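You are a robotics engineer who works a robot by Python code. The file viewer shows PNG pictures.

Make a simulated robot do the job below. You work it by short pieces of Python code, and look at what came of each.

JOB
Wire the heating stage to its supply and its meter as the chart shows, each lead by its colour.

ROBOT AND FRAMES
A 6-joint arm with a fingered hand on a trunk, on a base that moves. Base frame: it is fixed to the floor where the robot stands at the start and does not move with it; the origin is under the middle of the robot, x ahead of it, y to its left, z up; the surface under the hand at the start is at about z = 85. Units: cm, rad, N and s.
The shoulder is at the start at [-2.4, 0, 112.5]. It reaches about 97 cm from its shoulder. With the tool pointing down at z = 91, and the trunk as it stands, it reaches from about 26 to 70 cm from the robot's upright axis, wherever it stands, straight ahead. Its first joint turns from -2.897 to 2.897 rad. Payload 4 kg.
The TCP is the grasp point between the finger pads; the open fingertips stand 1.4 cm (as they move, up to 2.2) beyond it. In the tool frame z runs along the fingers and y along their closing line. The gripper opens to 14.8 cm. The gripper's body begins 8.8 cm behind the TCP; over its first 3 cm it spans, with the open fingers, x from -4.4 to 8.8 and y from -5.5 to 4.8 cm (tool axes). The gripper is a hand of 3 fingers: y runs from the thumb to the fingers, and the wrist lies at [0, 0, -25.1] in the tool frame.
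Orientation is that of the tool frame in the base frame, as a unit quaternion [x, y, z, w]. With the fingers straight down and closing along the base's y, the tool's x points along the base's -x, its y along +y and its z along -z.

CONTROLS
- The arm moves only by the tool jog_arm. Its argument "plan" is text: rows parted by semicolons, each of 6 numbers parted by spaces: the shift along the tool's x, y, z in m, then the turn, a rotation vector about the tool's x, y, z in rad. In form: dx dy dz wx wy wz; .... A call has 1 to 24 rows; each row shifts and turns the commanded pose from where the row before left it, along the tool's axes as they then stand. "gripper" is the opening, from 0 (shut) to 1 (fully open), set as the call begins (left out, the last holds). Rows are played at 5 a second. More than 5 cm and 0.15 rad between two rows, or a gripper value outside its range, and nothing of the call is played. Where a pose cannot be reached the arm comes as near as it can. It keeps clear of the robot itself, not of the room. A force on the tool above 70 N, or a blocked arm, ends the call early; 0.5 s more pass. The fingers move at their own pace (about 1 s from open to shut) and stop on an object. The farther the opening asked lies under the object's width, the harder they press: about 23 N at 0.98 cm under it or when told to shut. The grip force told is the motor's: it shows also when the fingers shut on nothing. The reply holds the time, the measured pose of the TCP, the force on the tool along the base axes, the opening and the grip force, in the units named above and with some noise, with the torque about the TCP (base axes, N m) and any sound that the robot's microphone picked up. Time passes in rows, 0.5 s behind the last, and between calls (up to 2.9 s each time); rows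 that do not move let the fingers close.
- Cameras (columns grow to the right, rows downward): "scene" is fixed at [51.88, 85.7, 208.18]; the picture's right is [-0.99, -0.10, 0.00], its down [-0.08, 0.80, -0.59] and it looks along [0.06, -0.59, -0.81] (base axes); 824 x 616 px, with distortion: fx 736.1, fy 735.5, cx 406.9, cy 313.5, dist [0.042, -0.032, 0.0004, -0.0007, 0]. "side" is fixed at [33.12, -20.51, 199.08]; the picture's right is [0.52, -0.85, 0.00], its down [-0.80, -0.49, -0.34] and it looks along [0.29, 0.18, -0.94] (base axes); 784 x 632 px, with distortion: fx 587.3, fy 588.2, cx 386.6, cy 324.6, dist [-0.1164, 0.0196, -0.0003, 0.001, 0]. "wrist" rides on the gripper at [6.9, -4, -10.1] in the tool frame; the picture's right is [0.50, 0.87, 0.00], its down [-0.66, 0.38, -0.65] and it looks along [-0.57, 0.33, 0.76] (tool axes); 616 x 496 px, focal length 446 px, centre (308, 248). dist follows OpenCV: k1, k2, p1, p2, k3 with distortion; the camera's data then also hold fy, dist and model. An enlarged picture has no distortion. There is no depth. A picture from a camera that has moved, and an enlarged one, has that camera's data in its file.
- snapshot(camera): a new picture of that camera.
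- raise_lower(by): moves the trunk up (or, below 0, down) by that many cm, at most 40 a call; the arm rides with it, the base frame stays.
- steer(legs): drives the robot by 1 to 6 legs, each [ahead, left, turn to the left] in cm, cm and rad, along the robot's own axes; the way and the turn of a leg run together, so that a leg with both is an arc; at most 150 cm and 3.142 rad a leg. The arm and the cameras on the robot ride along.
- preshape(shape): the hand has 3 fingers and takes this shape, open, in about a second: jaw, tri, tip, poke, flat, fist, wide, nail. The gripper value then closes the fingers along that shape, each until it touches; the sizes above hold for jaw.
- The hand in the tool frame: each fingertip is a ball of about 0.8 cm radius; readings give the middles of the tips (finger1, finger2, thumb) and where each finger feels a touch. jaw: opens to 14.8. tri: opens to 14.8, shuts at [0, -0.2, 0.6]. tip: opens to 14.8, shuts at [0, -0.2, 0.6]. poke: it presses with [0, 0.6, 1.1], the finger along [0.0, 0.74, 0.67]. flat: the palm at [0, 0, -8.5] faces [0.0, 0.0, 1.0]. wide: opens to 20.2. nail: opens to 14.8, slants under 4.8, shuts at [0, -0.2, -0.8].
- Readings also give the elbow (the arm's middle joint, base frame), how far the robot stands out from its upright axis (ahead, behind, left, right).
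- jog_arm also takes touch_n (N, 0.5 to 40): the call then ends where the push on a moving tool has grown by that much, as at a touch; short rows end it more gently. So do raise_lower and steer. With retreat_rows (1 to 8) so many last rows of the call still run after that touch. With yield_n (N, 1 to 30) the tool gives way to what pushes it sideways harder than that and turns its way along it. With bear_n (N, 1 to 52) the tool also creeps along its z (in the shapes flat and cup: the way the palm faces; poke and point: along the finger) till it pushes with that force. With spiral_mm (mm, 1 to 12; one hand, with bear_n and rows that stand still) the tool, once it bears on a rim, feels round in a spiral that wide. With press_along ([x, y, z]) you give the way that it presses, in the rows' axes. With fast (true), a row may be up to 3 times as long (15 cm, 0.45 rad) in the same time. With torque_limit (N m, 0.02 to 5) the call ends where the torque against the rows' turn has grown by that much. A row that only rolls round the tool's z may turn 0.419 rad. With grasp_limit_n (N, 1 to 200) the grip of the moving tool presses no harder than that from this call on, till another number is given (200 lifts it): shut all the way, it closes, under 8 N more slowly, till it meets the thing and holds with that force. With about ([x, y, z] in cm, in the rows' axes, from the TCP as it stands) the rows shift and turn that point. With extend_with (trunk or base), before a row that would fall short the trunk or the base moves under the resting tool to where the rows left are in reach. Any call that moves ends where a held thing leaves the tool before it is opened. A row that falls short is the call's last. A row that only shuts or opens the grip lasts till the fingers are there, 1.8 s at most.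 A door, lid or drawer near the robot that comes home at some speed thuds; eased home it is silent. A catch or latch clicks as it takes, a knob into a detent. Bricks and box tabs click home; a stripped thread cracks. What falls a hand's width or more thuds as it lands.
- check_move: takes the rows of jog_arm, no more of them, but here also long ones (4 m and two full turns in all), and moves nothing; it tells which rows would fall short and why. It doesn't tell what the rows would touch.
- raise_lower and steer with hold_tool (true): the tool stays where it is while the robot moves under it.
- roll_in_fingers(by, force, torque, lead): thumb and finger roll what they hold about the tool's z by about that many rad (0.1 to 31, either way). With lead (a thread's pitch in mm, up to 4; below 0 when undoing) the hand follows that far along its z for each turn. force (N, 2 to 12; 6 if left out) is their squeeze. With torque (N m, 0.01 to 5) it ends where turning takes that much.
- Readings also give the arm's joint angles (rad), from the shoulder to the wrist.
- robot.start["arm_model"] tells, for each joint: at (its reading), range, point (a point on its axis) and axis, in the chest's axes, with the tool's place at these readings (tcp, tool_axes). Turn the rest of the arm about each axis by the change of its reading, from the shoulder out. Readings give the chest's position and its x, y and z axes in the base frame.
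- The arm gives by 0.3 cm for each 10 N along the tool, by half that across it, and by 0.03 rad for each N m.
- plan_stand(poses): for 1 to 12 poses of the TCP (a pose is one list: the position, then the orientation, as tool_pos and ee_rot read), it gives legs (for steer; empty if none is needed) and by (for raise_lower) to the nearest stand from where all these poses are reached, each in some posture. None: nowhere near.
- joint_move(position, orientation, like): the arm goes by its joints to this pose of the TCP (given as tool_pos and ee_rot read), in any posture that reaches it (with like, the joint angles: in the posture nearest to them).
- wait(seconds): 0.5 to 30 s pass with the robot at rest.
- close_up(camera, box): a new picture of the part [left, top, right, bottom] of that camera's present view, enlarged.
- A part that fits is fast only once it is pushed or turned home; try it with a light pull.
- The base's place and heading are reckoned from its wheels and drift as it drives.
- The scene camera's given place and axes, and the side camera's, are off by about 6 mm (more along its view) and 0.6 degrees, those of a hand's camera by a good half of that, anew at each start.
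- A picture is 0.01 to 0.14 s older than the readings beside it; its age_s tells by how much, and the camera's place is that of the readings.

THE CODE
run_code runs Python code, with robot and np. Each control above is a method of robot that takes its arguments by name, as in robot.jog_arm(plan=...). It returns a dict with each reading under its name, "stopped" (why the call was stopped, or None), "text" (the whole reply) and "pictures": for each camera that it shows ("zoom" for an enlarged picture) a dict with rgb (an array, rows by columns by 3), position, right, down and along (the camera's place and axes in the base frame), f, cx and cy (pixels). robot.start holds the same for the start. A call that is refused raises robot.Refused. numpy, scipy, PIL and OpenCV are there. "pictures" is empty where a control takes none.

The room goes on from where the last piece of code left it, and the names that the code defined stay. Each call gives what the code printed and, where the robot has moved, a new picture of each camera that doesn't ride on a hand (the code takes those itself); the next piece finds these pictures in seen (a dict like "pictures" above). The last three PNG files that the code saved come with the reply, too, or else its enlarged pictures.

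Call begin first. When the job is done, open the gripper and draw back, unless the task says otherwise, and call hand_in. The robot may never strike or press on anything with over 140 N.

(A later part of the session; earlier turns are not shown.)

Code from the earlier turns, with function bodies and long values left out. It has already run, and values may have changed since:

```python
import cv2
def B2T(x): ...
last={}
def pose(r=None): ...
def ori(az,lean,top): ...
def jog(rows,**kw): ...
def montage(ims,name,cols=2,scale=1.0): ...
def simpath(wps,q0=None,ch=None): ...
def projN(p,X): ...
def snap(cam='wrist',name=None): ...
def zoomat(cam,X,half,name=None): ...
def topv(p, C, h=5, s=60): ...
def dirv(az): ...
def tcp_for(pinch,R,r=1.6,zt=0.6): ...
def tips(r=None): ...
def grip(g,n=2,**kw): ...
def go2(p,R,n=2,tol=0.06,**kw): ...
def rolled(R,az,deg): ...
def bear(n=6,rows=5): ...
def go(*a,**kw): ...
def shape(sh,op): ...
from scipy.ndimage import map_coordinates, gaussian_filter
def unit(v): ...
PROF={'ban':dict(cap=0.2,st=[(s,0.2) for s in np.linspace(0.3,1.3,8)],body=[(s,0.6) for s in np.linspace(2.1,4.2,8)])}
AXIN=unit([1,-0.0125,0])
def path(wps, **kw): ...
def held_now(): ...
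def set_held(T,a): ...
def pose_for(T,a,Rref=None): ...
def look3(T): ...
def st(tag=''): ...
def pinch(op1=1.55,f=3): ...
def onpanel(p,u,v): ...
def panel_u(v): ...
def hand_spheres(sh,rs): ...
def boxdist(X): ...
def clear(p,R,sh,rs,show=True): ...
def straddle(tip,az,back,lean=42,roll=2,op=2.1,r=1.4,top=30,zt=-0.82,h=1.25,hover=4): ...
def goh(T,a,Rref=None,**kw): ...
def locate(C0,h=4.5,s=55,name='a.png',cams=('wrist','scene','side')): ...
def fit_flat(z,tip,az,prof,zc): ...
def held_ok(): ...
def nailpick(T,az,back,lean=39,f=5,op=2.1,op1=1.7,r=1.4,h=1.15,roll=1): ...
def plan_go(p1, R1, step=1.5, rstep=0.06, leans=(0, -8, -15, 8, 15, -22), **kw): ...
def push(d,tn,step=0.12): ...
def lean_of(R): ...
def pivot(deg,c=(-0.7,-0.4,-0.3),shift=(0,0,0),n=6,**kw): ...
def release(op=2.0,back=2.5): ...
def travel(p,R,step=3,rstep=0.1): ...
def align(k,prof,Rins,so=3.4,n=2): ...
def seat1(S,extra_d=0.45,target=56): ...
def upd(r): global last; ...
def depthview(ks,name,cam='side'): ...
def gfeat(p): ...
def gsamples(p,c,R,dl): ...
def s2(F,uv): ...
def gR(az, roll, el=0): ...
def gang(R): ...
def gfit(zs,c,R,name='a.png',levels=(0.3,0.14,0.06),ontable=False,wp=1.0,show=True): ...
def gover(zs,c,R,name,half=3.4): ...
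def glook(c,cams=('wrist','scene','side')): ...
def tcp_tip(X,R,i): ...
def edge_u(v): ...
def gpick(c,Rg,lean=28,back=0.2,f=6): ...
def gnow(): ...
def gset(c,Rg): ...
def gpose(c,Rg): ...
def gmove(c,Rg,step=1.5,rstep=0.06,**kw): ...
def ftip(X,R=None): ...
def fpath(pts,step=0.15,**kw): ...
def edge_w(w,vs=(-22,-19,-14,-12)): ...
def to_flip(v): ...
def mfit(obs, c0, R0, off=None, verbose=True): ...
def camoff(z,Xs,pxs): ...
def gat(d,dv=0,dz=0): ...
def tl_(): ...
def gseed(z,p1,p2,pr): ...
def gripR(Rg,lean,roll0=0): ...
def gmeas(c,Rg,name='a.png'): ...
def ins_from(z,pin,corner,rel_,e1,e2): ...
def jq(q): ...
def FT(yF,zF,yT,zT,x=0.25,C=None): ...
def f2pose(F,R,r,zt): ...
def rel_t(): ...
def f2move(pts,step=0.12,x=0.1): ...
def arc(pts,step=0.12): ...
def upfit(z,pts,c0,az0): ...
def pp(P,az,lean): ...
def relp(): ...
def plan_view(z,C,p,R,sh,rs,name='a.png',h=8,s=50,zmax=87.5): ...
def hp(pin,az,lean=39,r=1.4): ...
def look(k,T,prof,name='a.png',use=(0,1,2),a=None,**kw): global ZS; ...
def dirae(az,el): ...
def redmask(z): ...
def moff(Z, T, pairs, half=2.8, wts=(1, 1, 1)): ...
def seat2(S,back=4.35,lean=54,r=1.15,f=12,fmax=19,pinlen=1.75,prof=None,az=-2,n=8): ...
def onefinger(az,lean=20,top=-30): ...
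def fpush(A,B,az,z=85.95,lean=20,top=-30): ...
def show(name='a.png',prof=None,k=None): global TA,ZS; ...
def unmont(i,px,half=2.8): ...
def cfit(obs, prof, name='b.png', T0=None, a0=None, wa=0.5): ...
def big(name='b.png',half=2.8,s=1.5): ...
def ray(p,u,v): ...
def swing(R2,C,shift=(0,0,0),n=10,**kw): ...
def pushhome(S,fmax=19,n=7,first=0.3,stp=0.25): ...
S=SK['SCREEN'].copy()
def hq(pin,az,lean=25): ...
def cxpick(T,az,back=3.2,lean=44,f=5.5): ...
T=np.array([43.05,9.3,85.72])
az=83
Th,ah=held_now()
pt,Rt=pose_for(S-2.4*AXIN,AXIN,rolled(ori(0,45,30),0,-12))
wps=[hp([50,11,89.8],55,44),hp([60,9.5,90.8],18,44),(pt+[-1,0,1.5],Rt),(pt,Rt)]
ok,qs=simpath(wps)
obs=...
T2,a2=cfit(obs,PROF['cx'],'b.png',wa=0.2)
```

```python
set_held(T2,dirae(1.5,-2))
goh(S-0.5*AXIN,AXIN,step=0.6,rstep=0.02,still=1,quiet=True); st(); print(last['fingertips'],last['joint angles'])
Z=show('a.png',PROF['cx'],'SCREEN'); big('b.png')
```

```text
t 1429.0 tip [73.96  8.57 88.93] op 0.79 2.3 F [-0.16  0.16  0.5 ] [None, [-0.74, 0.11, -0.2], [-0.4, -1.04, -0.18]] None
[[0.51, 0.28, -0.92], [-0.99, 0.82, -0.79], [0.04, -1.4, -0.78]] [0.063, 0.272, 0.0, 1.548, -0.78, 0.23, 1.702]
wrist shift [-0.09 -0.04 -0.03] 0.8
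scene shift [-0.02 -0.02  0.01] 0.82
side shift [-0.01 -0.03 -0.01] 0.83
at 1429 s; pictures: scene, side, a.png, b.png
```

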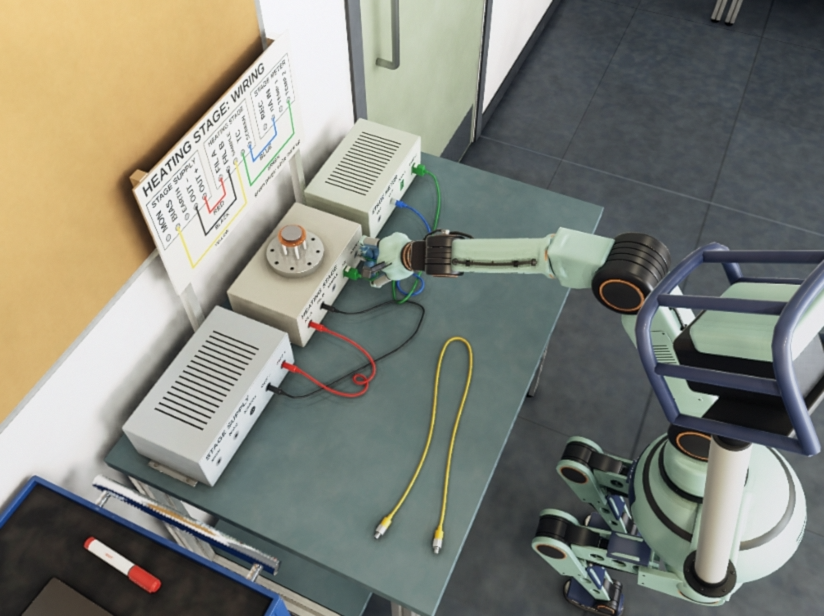

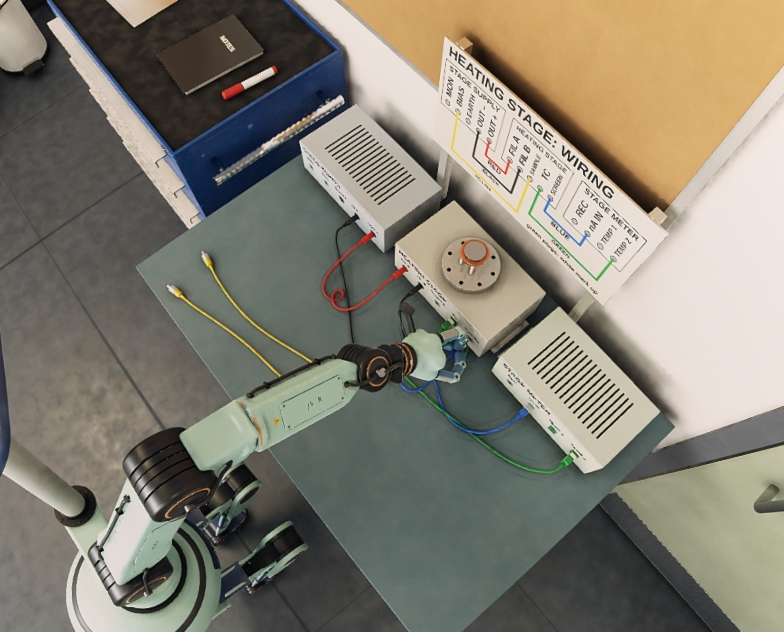

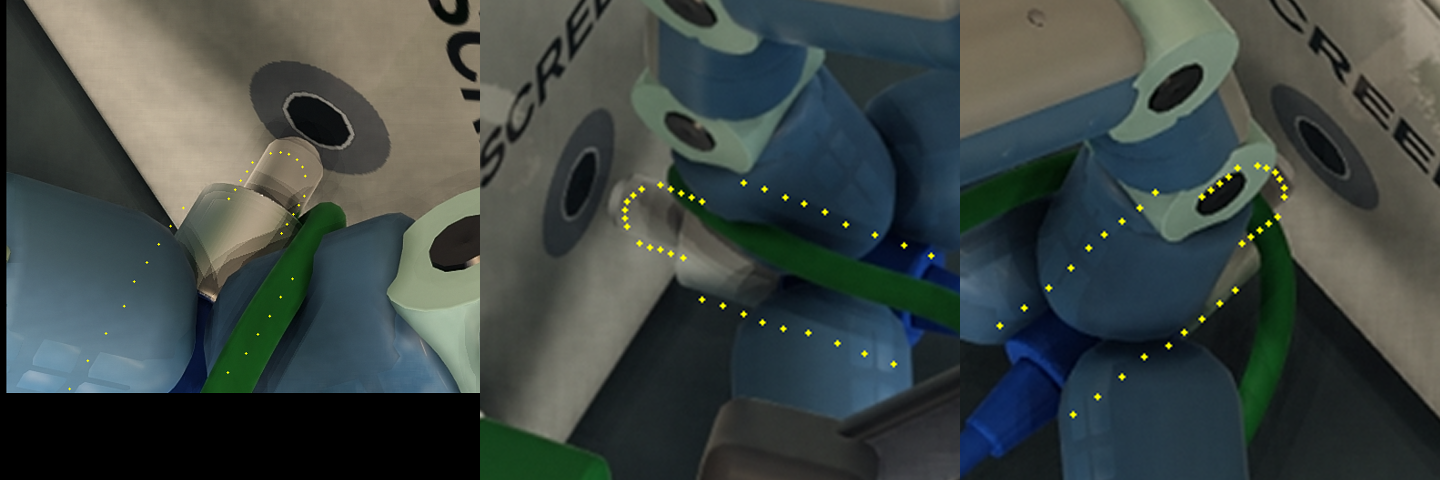

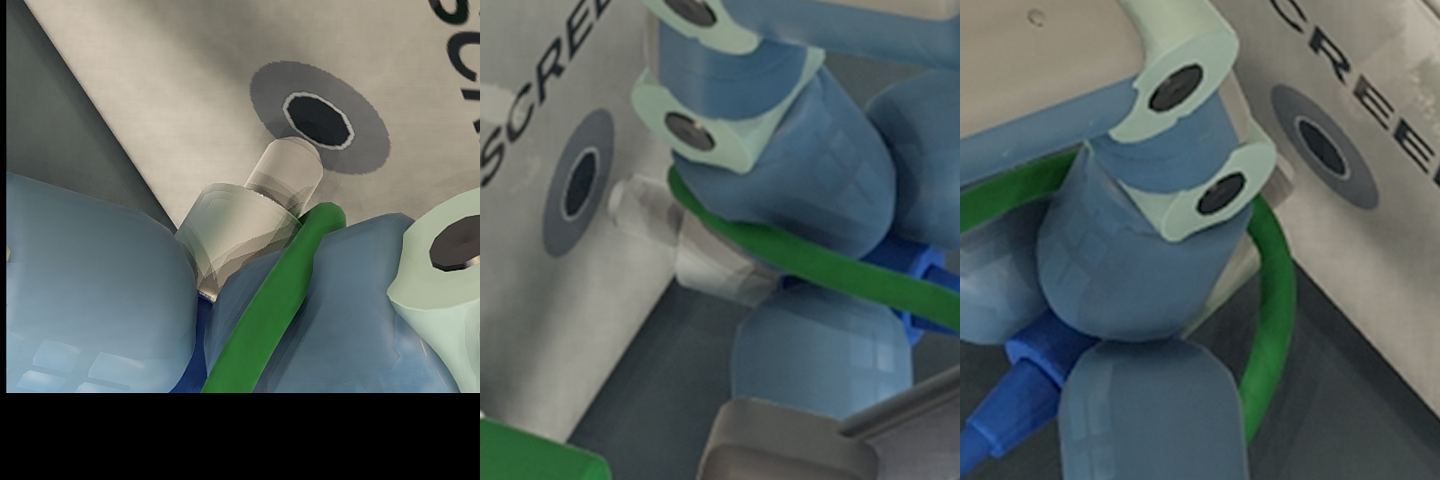

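```python
e=moff(Z,held_now()[0],[((300,146),(319,121)),((609,200),(579,184)),((1289,166),(1324,146))],wts=(1,1,0.6))
set_held(S+e,AXIN); lat=e-AXIN*(e@AXIN)
assert np.linalg.norm(lat)<0.35
p,R=pose(); r=path([(p-lat+0.1*AXIN,R,0.1,1),(p-lat+1.1*AXIN,R,0.1,1)],touch_n=2.5); st('push'); print(held_now()[0]-S, tips()-S)
Z=show('a.png',PROF['cx']); big('b.png')
```

```text
offset [-0.45  0.09  0.03] res px [-0. -0.  1. -0.  1. -1.]
push t 1432.0 tip [75.27  8.43 88.81] op 0.0 0.1 F [-0.82  1.2   0.4 ] None stopped in row 12: the held thing left the tool; the commanded pose is now the measured one
[ 0.65 -0.06 -0.1 ] [[-2.07  0.19  1.41]
 [-2.79 -0.7   0.87]
 [-2.61  0.93  0.43]]
at 1432 s; pictures: scene, side, a.png, b.png
```

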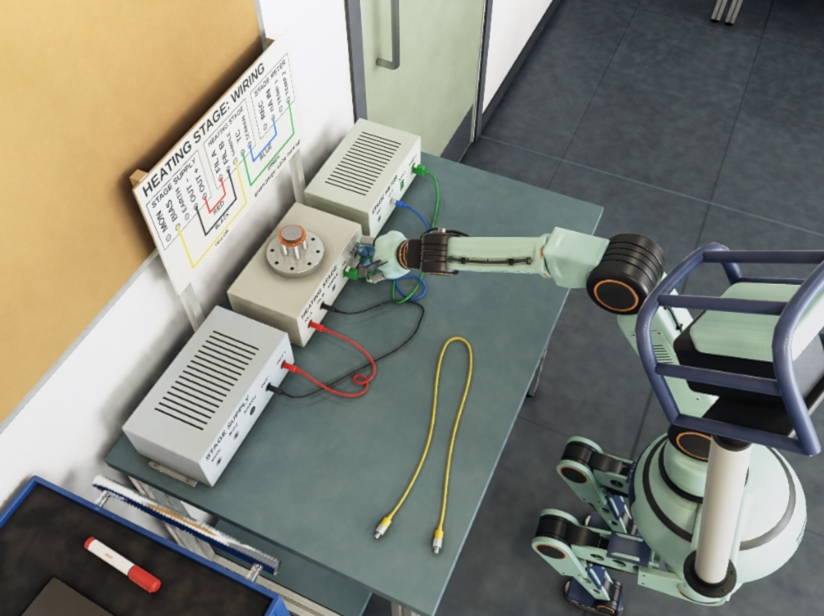

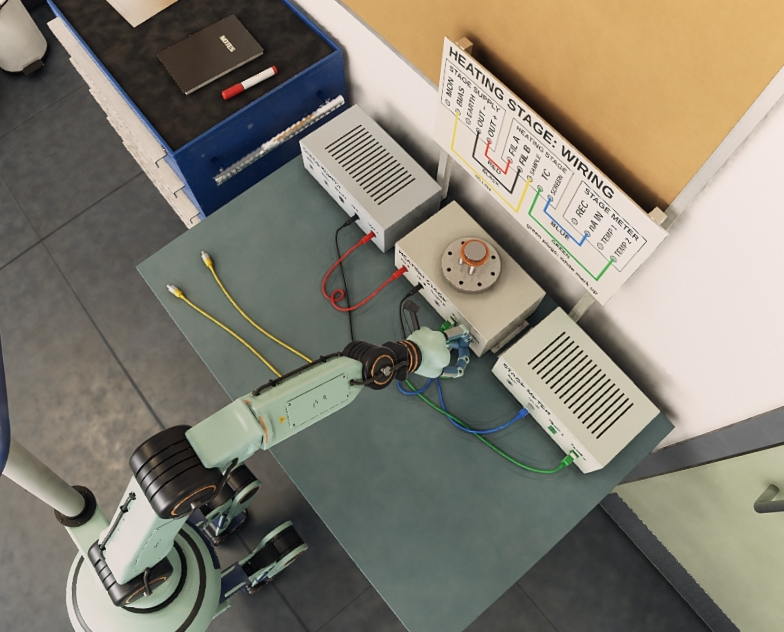

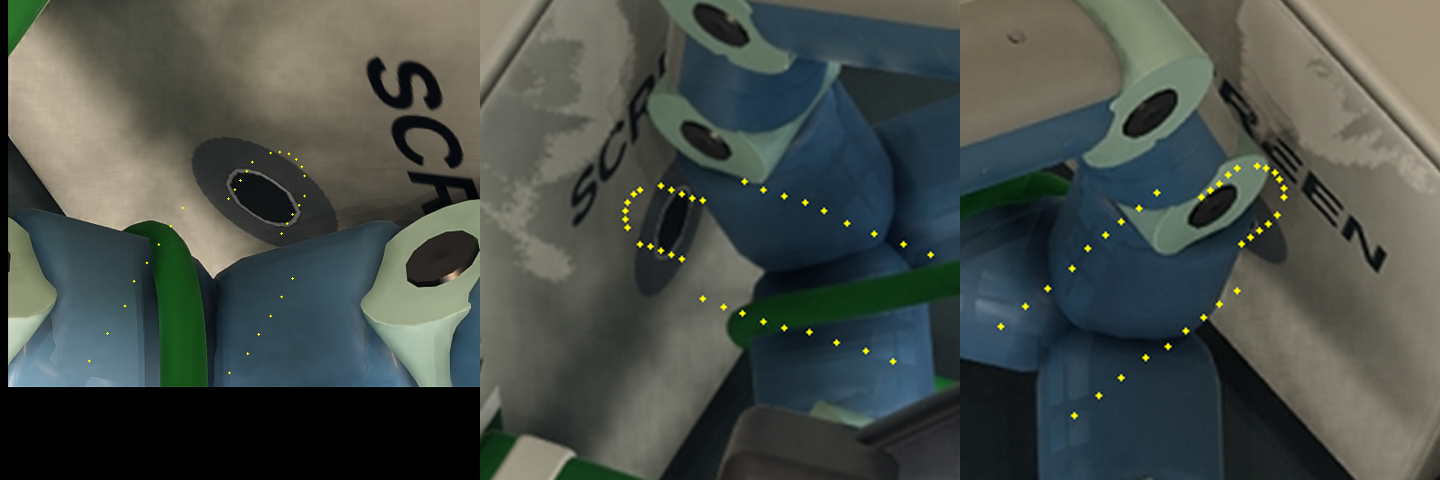

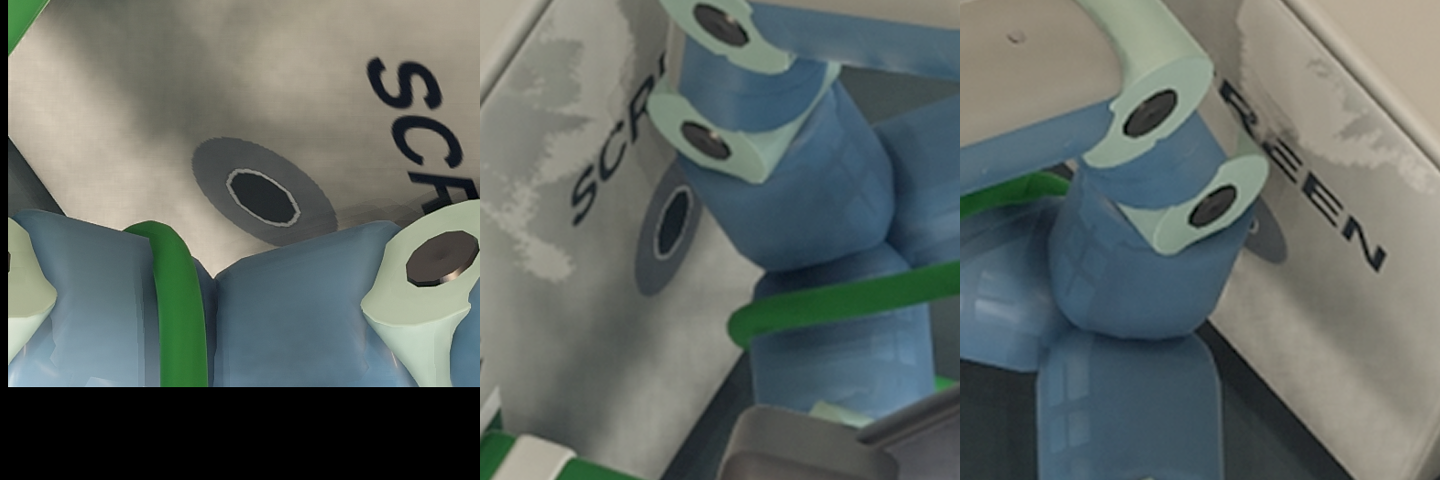

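```python
p,R=pose(); path([(p+[-5,-0.5,0.3],R,0.6,1)],touch_n=4); print(last['stopped'],B2T(last['force']),last['joint angles'])
grip(4/14.8,5,grasp_limit_n=200)
snap('wrist','a.png'); zoomat('scene',[67,9,88],12,'b.png'); zoomat('side',[67,9,88],12,'c.png')
```

```text
None [-1.04 -0.03  0.1 ] [0.084, 0.171, 0.0, 1.71, -0.955, 0.175, 1.873]
grip 3.91 0.1 [[2.37, 1.33, -0.85], [-2.34, 1.35, -0.83], [-0.05, -2.82, -0.8]] F [0.02 0.29 0.12] []
at 1439 s; pictures: scene, side, a.png, b.png, c.png
```

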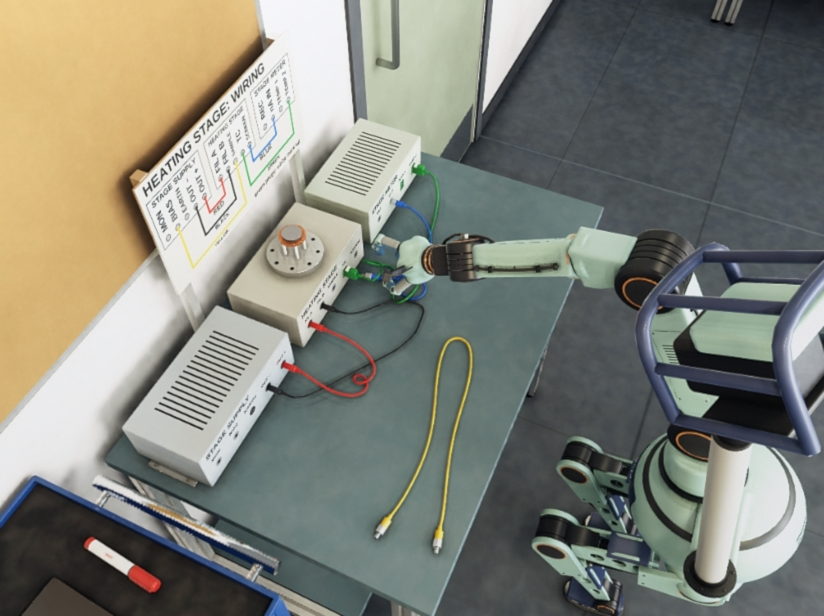

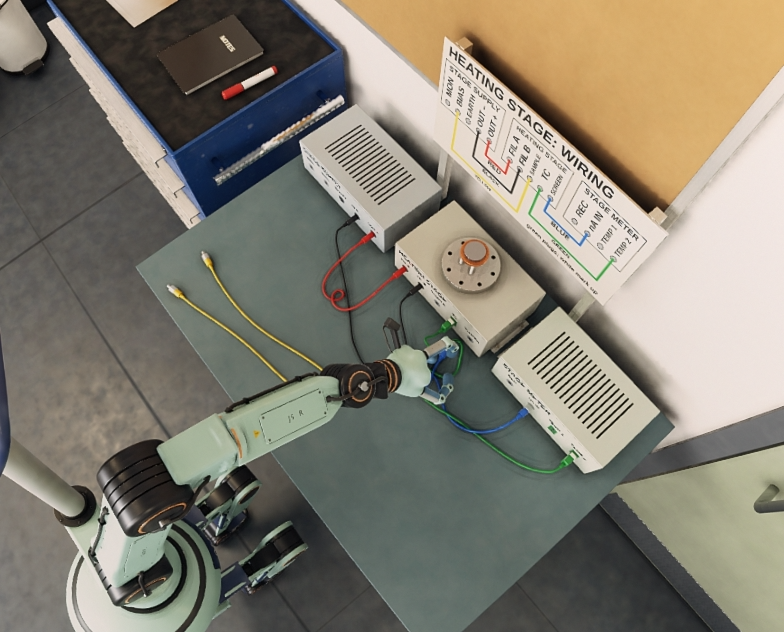

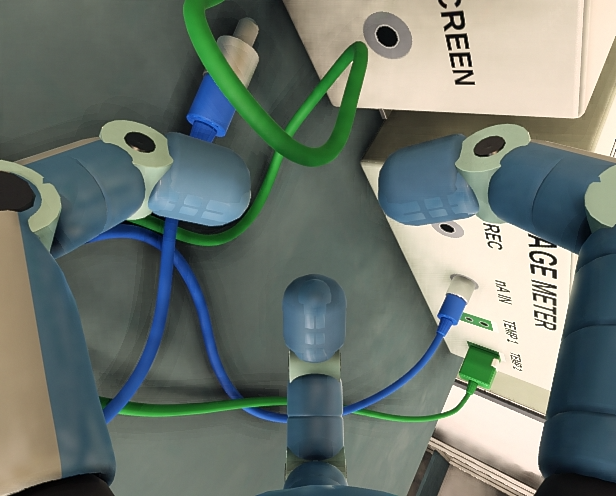

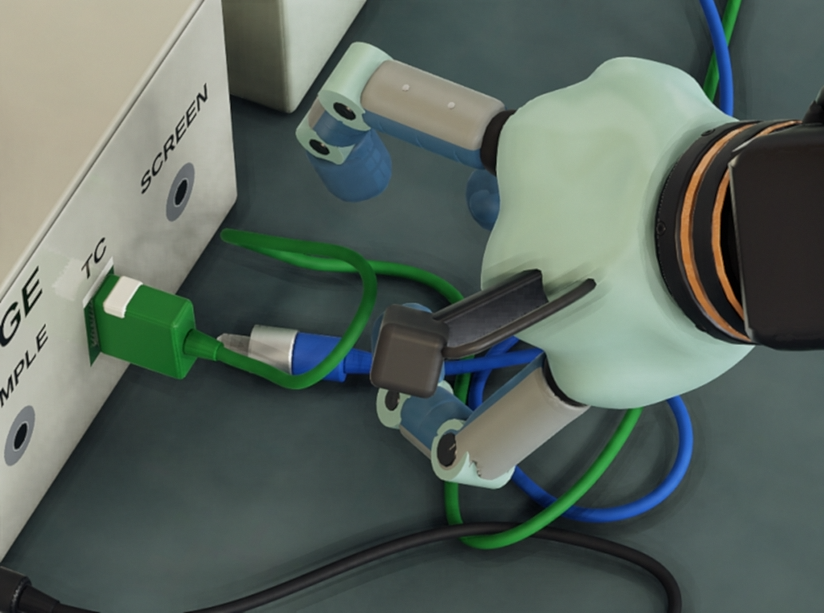

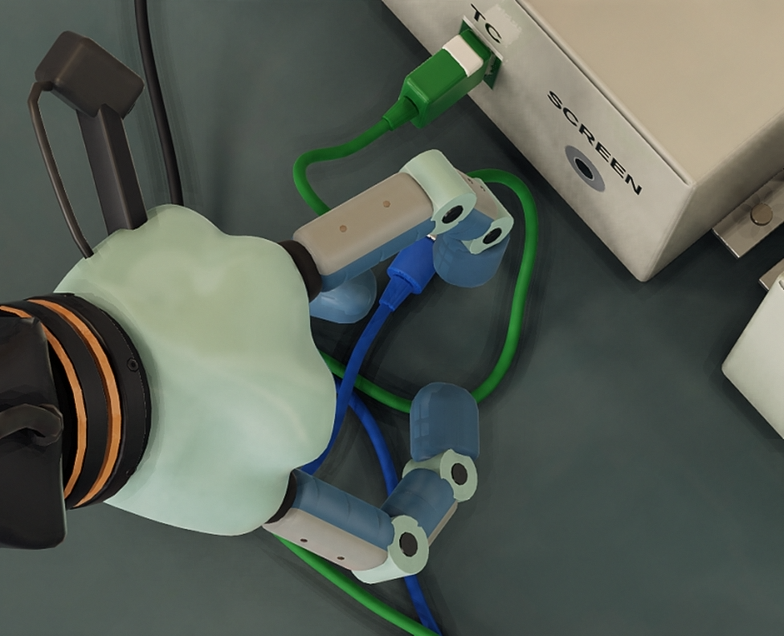

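```python
p,R=pose(); path([(p+[-3,0,2],R,0.8,1),(p+[-4,0,8],R,1.2,1)],touch_n=4); print(last['stopped'],B2T(last['force']))
go(np.array([52,-8,102.]),ori(-20,30,30),step=3,rstep=0.07,quiet=True)
zs=[zoomat('scene',[63,8,86],16,'a.png'),zoomat('side',[63,8,86],16,'b.png')]
montage([topv(z,np.array([62,6,85.4]),14,25) for z in zs],'c.png',2)
```

```text
None [-0.13  0.38  0.4 ]
at 1445 s; pictures: scene, side, a.png, b.png, c.png
```

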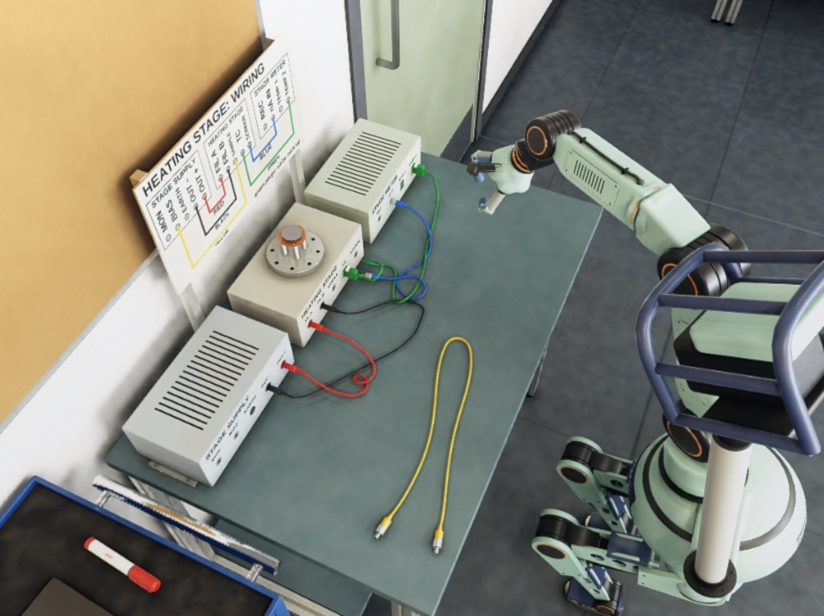

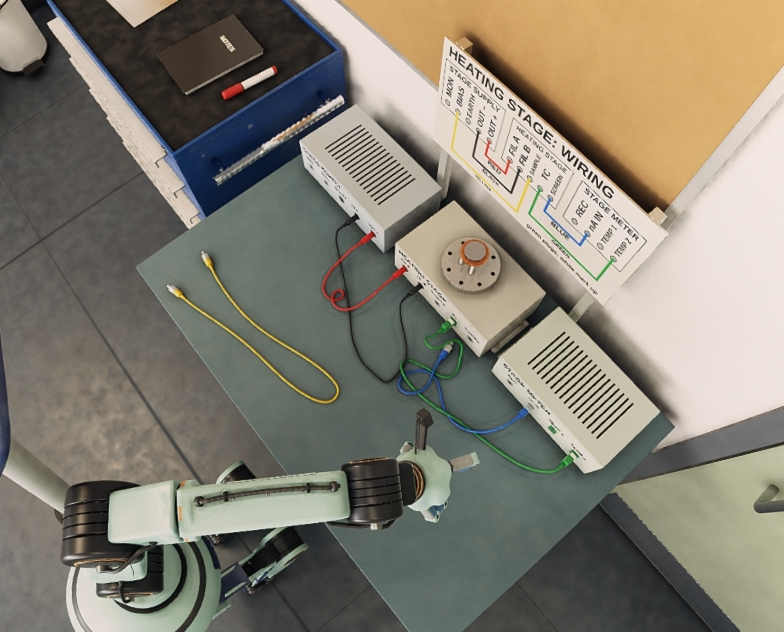

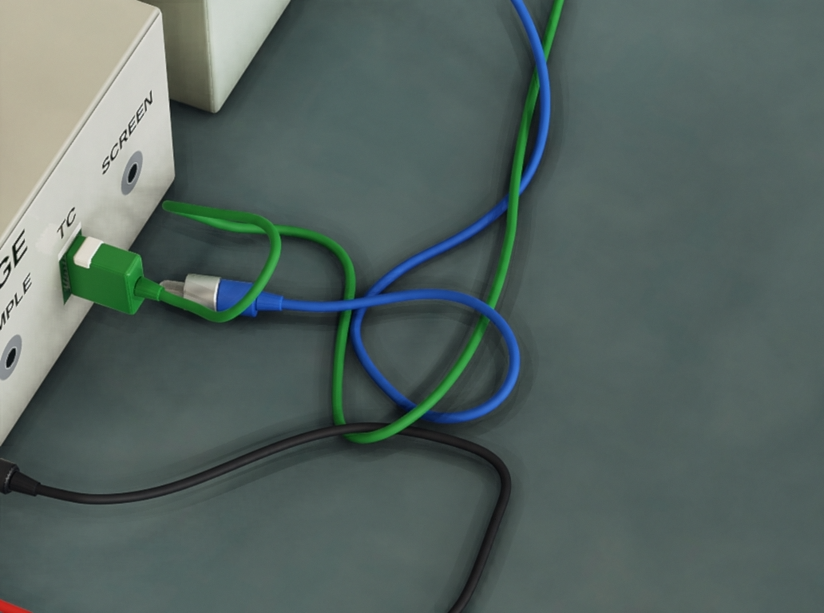

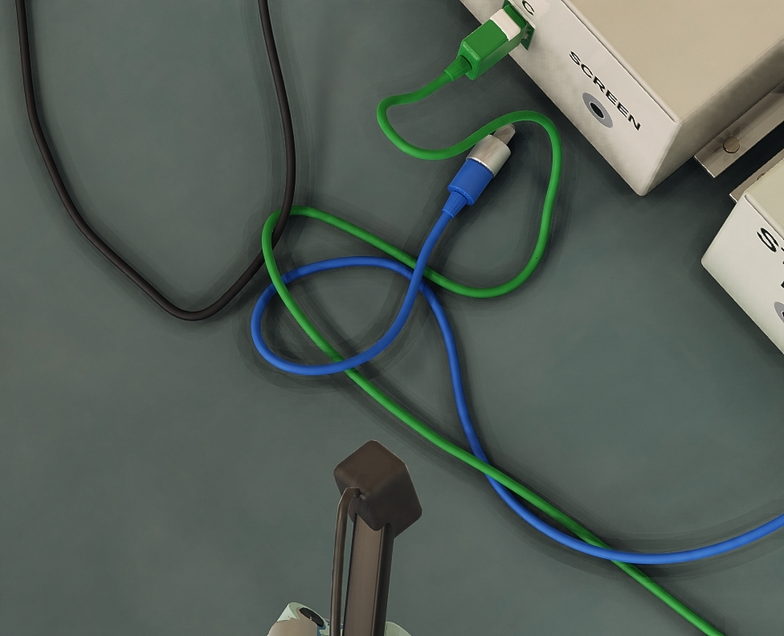

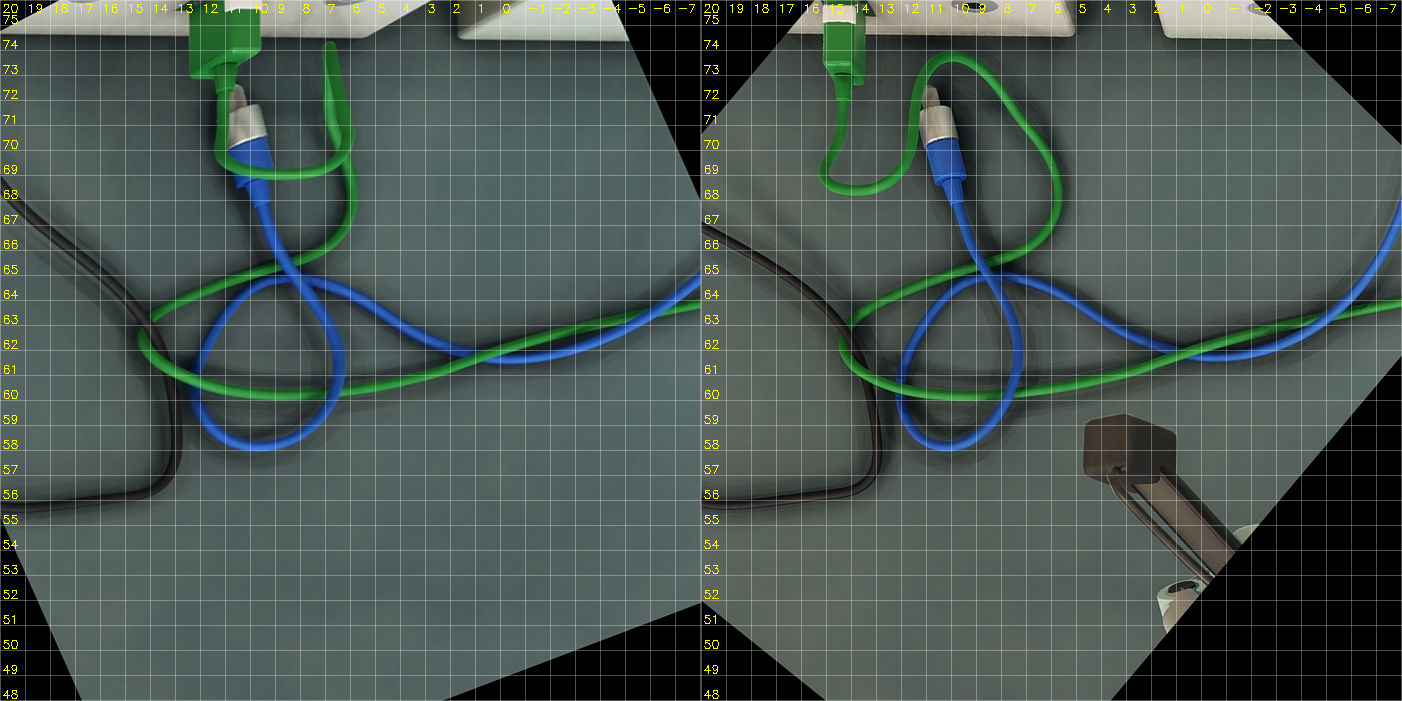

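```python
shape('tip',8)
Rv=ori(25,40,30); pv=tcp_for([62,7.3,93],Rv,1.0,0.6)
go(pv,Rv,step=3,rstep=0.1,quiet=True); print(last['joint angles'])
zw=zoomat('wrist',[63,8,86],7,'a.png')
def bluemask(z):
    im=z['rgb'].astype(float); return cv2.GaussianBlur(((im[...,2]>1.55*im[...,1])&(im[...,2]>70)).astype(np.float32),(0,0),1.5)
def strand(zs_,maskf,us,vs,hs,axis=0,step=0.5,th=0.6):
    M=[maskf(z) for z in zs_]
    G=np.stack(np.meshgrid(us,vs,hs,indexing='ij'),-1).reshape(-1,3); sc=np.ones(len(G))
    for z,m in zip(zs_,M):
        q=projN(z,G); sc*=map_coordinates(m,[q[:,1],q[:,0]],order=1,cval=0)
    P=G[sc>th]; o=1-axis
    for v in np.arange((us,vs)[axis][0],(us,vs)[axis][-1],step):
        Q=P[np.abs(P[:,axis]-v)<0.06]
        if len(Q):
            Q=Q[np.argsort(Q[:,o])]; cuts=np.where(np.diff(Q[:,o])>0.25)[0]+1
            print(round(v,1),[(g.mean(0).round(2),float(np.ptp(g[:,2]).round(1))) for g in np.split(Q,cuts)])
strand([zs[0],zs[1],zw],bluemask,np.arange(59,68,0.1),np.arange(5,11,0.1),np.arange(85.1,88,0.1))
```

```text
grip 7.9 0.0 [[4.06, 2.37, 0.65], [-4.09, 2.41, 0.62], [-0.03, -4.83, 0.59]] F [0.06 0.03 0.13] []
[0.38, 0.159, 0.0, 1.513, 0.778, 0.859, -0.147]
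59.0 [(array([59.  ,  8.1 , 86.75]), 0.7)]
59.5 [(array([59.5 ,  7.79, 86.66]), 0.9)]
60.0 [(array([60.  ,  7.55, 86.62]), 0.6)]
60.5 [(array([60.5 ,  7.39, 86.61]), 0.7)]
61.0 [(array([61.  ,  7.29, 86.51]), 0.6)]
61.5 [(array([61.5 ,  7.22, 86.42]), 0.5)]
62.0 [(array([62.  ,  7.24, 86.28]), 0.6)]
62.5 [(array([62.5 ,  7.32, 86.15]), 0.6)]
63.0 [(array([63.  ,  7.47, 86.33]), 2.2)]
63.5 [(array([63.5 ,  7.66, 86.98]), 2.3), (array([63.5 ,  9.72, 87.96]), 0.1), (array([63.5 , 10.82, 85.32]), 0.5)]
64.0 [(array([64.  ,  5.32, 85.33]), 0.6), (array([64.  ,  7.95, 86.47]), 1.8), (array([64.  ,  9.17, 87.75]), 0.9), (array([64.  , 10.43, 85.33]), 0.6)]
64.5 [(array([64.5 ,  6.39, 85.38]), 0.7), (array([64.5 ,  8.94, 86.02]), 1.9)]
65.0 [(array([65.  ,  8.27, 85.36]), 1.0)]
65.5 [(array([65.5 ,  8.87, 85.71]), 0.7)]
66.0 [(array([66.  ,  9.15, 85.7 ]), 0.8)]
66.5 [(array([66.5 ,  9.35, 85.67]), 0.7)]
67.0 [(array([67.  ,  9.51, 85.64]), 0.7)]
67.5 [(array([67.5 ,  9.69, 85.72]), 0.7)]
at 1451 s; pictures: scene, side, a.png
```

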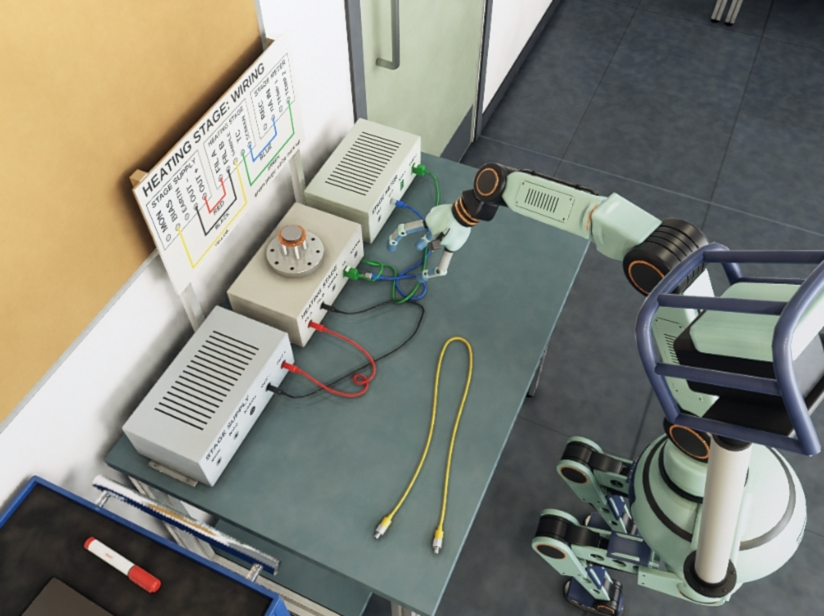

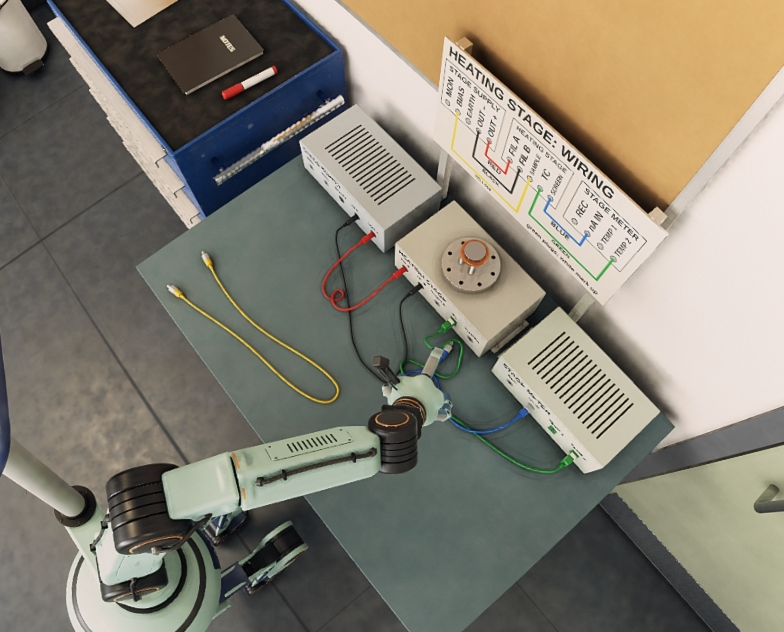

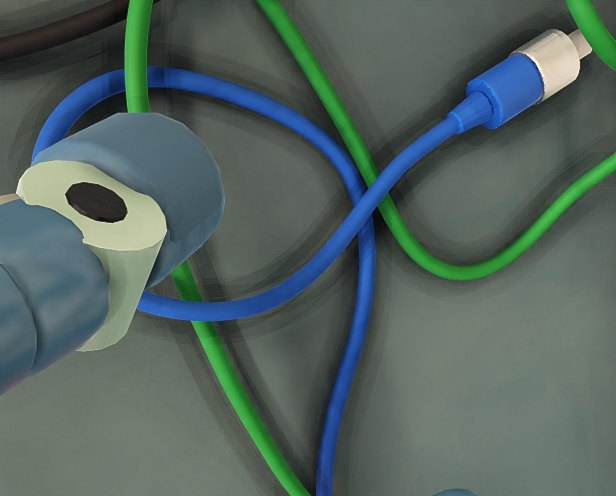

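```python
R=ori(10,35,30); P=np.array([62.35,7.3,86.08]); pt=tcp_for(P,R,0.95,0.6)
grip(1.8/14.8,6,grasp_limit_n=200)
go2(pt+[0,0,2.2],R,step=1.2); go2(pt,R,step=0.3,touch_n=3); print(tips()-P,tl_())
grip(0,6,grasp_limit_n=12); print(tips()-P)
p,R=pose(); path([(p+[-0.5,0,2],R,0.5,1)]); print(tl_(),last['opening'],last['finger_force'])
zoomat('wrist',[64,8,87],7,'a.png'); zoomat('scene',[64,8,87],10,'b.png')
```

```text
grip 1.8 0.0 [[1.43, 0.92, 0.66], [-1.45, 0.83, 0.59], [0.03, -1.67, 0.65]] F [0.07 0.04 0.17] []
go2 err [-0.02  0.02  0.07] ang 0.002 F [ 0.09  0.03 -0.7 ] []
go2 err [ 0.01 -0.02  0.19] ang 0.011 F [1.07 0.25 3.5 ] ['touch: [-, -, [-0.45, -1.8, 1.49]]']
[[ 1.81  0.19  1.38]
 [-0.06 -1.5  -0.01]
 [-0.55  1.34  0.08]] ['touch: [-, -, [-0.45, -1.8, 1.49]]']
grip 0.0 11.8 [[0.53, 0.33, 0.75], [-0.6, 0.39, 0.68], [0.03, -0.57, 0.67]] F [-0.22  0.49  2.8 ] ['touch: [-, -, [-0.23, -0.49, 1.19]]']
[[ 0.91  0.16  0.5 ]
 [ 0.2  -0.59  0.02]
 [ 0.06  0.55  0.06]]
[] 0.0 5.8
at 1463 s; pictures: scene, side, a.png, b.png
```

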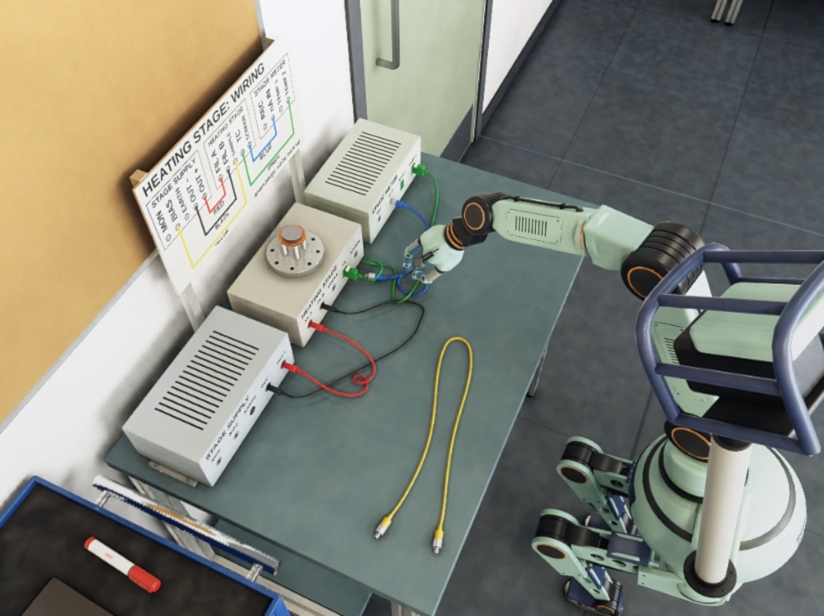

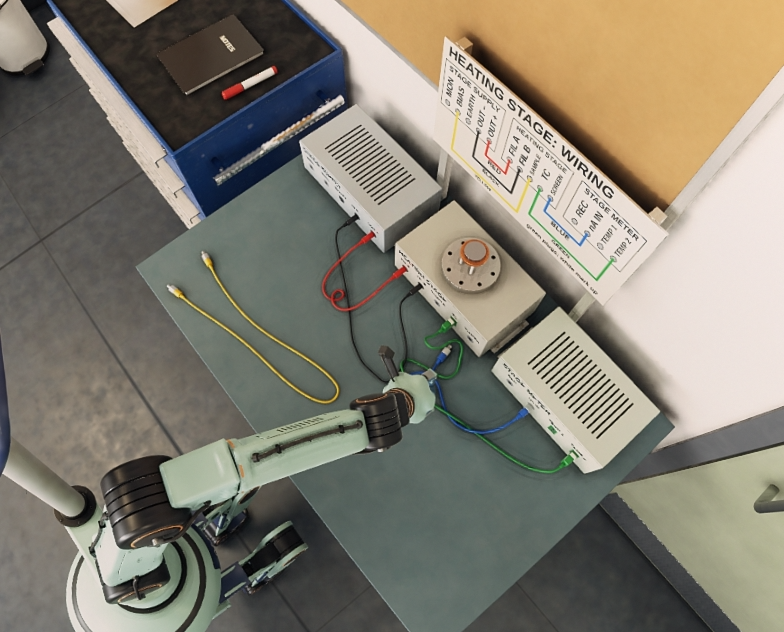

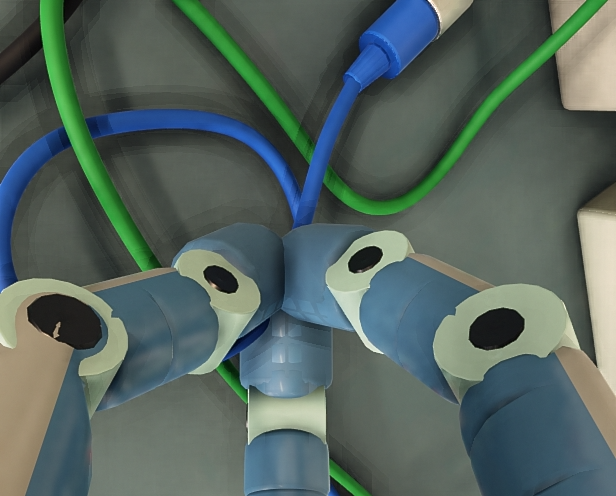

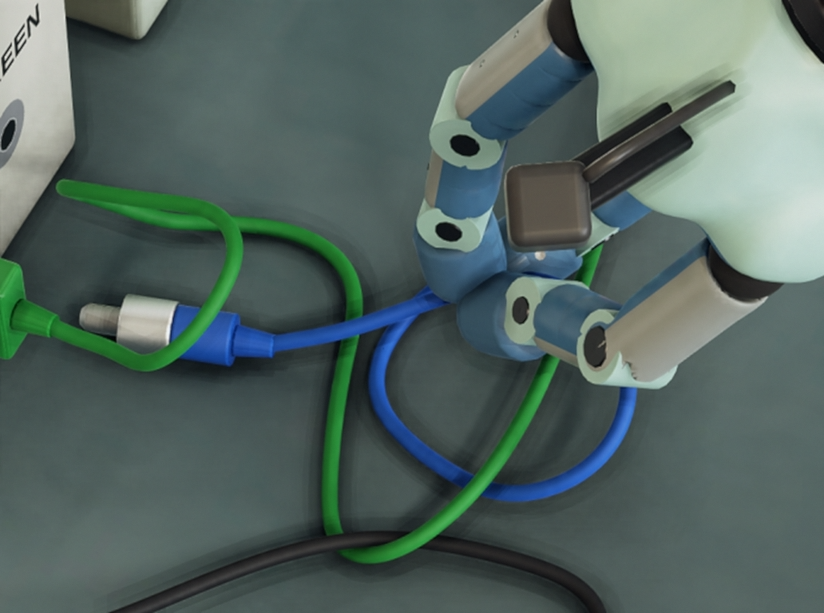

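```python
z3=[zoomat('wrist',[63,8,87],7),zoomat('scene',[64,8,87],10),zoomat('side',[64,8,87],10,'a.png')]
strand(z3,bluemask,np.arange(62,68,0.1),np.arange(6,11,0.1),np.arange(85.1,89,0.1)); print(tips())
```

```text
62.5 [(array([62.5 , 10.9 , 85.45]), 0.7)]
63.0 [(array([63.  ,  9.43, 88.97]), 0.1), (array([63.  , 10.69, 85.47]), 0.8)]
63.5 [(array([63.5 , 10.35, 85.42]), 0.7)]
64.0 [(array([64.  ,  9.99, 85.48]), 0.8)]
65.5 [(array([65.5 ,  8.97, 86.32]), 0.7)]
66.0 [(array([66.  ,  9.21, 86.12]), 0.7)]
66.5 [(array([66.5 ,  9.37, 85.9 ]), 0.7)]
67.0 [(array([67.  ,  9.62, 85.81]), 0.9)]
67.5 [(array([67.5 ,  9.71, 85.72]), 1.4)]
[[62.61  7.31 88.47]
 [62.09  6.56 87.99]
 [61.84  7.77 87.95]]
at 1463 s; pictures: a.png
```

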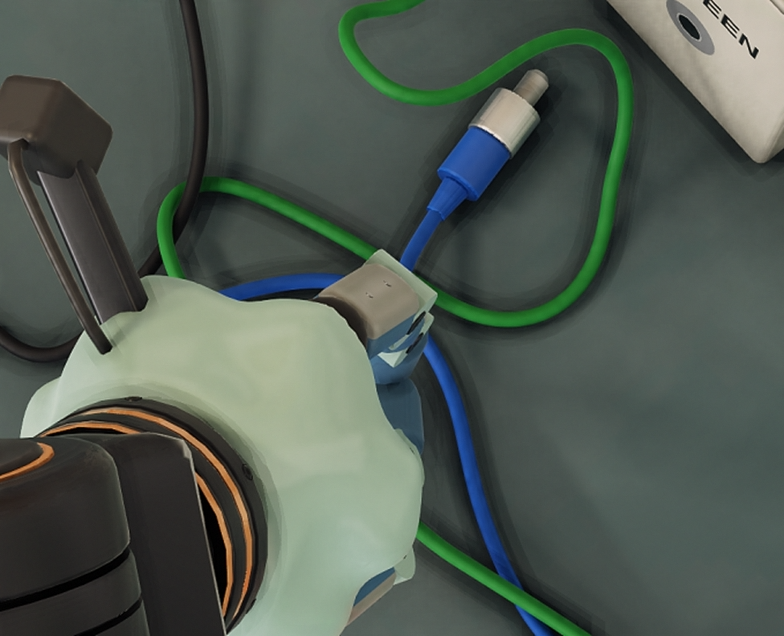

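```python
p,R=pose(); path([(p+[-4,0.5,2],R,0.7,1),(p+[-6,1,6],R,0.9,1)]); print(tl_(),last['opening'],last['finger_force'],B2T(last['force']))
zoomat('side',[62,8,88],14,'a.png'); zoomat('scene',[62,8,88],14,'b.png')
```

```text
[] 0.0 5.7 [-0.85 -1.55  0.  ]
at 1466 s; pictures: scene, side, a.png, b.png
```

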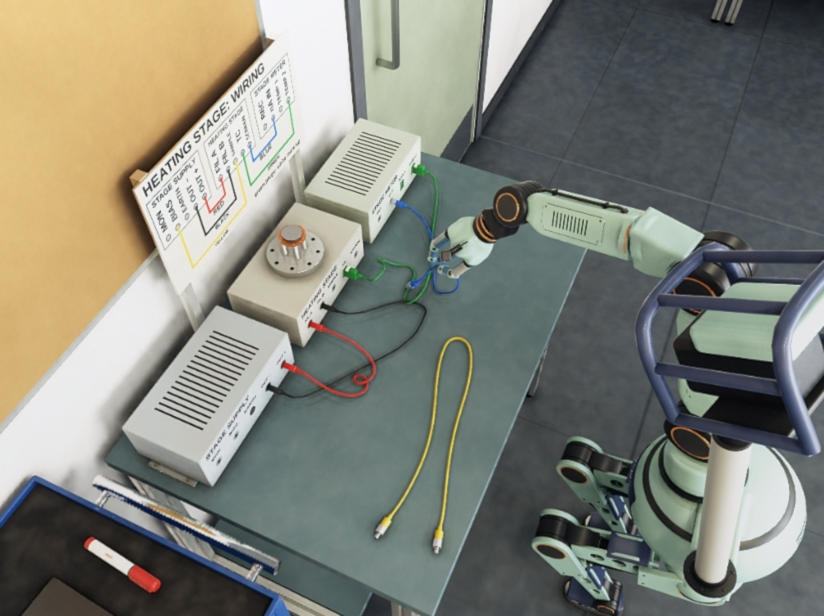

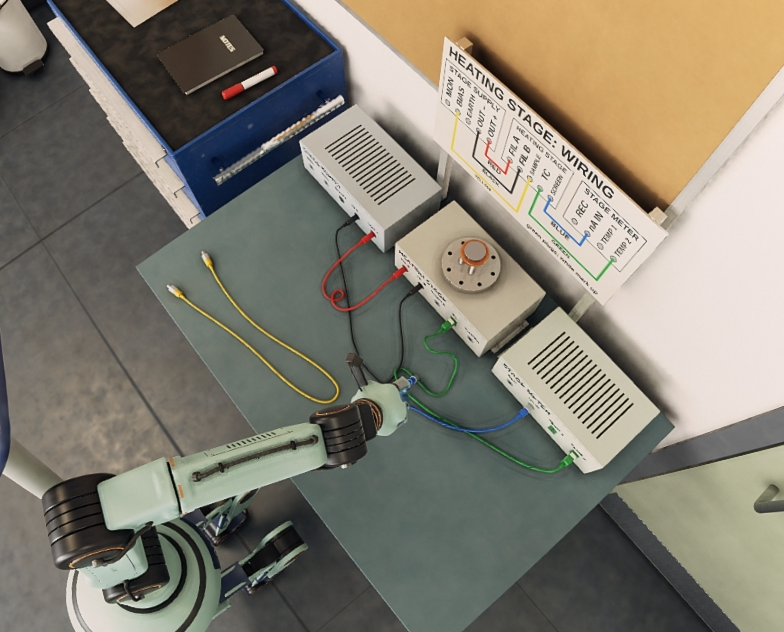

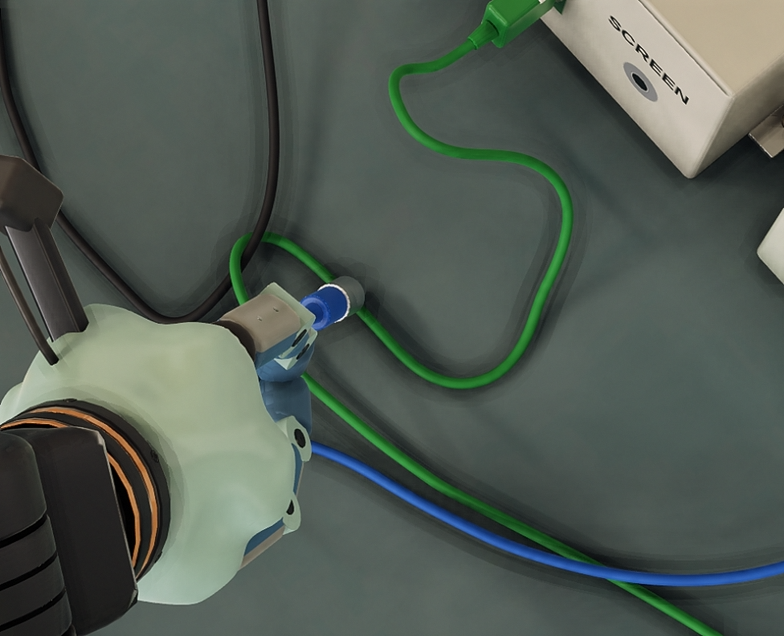

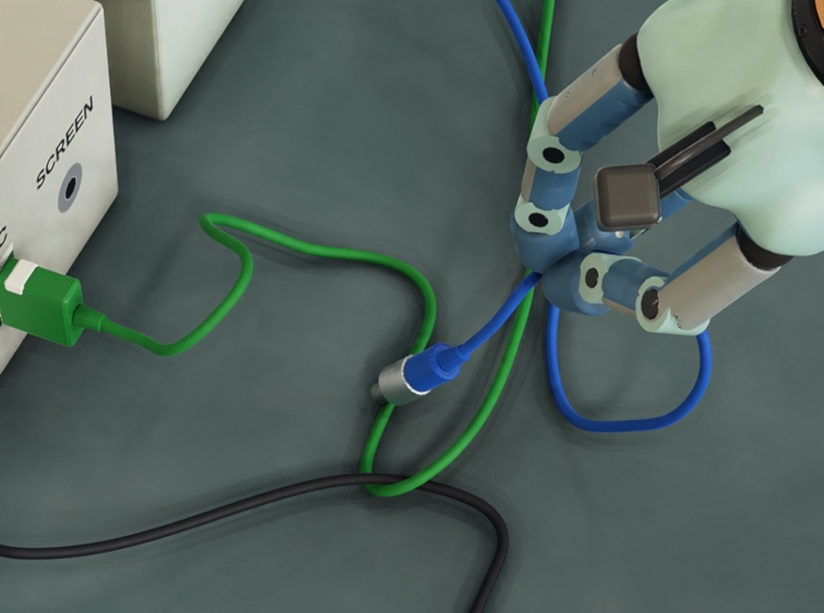

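```python
def hc(P,az,lean=35): 
    R=ori(az,lean,30); return tcp_for(P,R,0.7,0.6),R
wps=[hc([54,6,97],0),hc([47,-9,96],-52),hc([45,-7.5,91],-52),hc([43.2,-5.2,86.6],-52)]
ok,qs=simpath(wps); print(ok,np.abs(np.diff(qs,axis=0)).max(),qs.min(0),qs.max(0)); assert ok
path([(w[0],w[1],1.6,0.09) for w in wps[:2]]); zoomat('scene',[52,-6,88],14,'b.png')
path([(w[0],w[1],0.8,0.09) for w in wps[2:]],touch_n=4); print(last['stopped'])
grip(4/14.8,5,grasp_limit_n=200)
p,R=pose(); go(p+[0,0,7],R,step=1.2,quiet=True); grip(8/14.8,4)
zoomat('scene',[56,0,86],20,'a.png')
```

```text
True 0.046938145877802206 [ 0.3  -0.15  0.    1.72 -0.52  0.51  0.33] [ 0.44 -0.04  0.    2.09  0.48  0.75  2.04]
None
grip 4.21 0.1 [[2.35, 1.36, 0.64], [-2.51, 1.37, 0.58], [0.01, -2.82, 0.43]] F [-0.13  0.14 -0.17] []
grip 7.99 0.2 [[4.08, 2.49, 0.57], [-4.09, 2.4, 0.58], [-0.04, -4.76, 0.51]] F [-0.09  0.3   0.3 ] []
at 1480 s; pictures: scene, side, b.png, a.png
```

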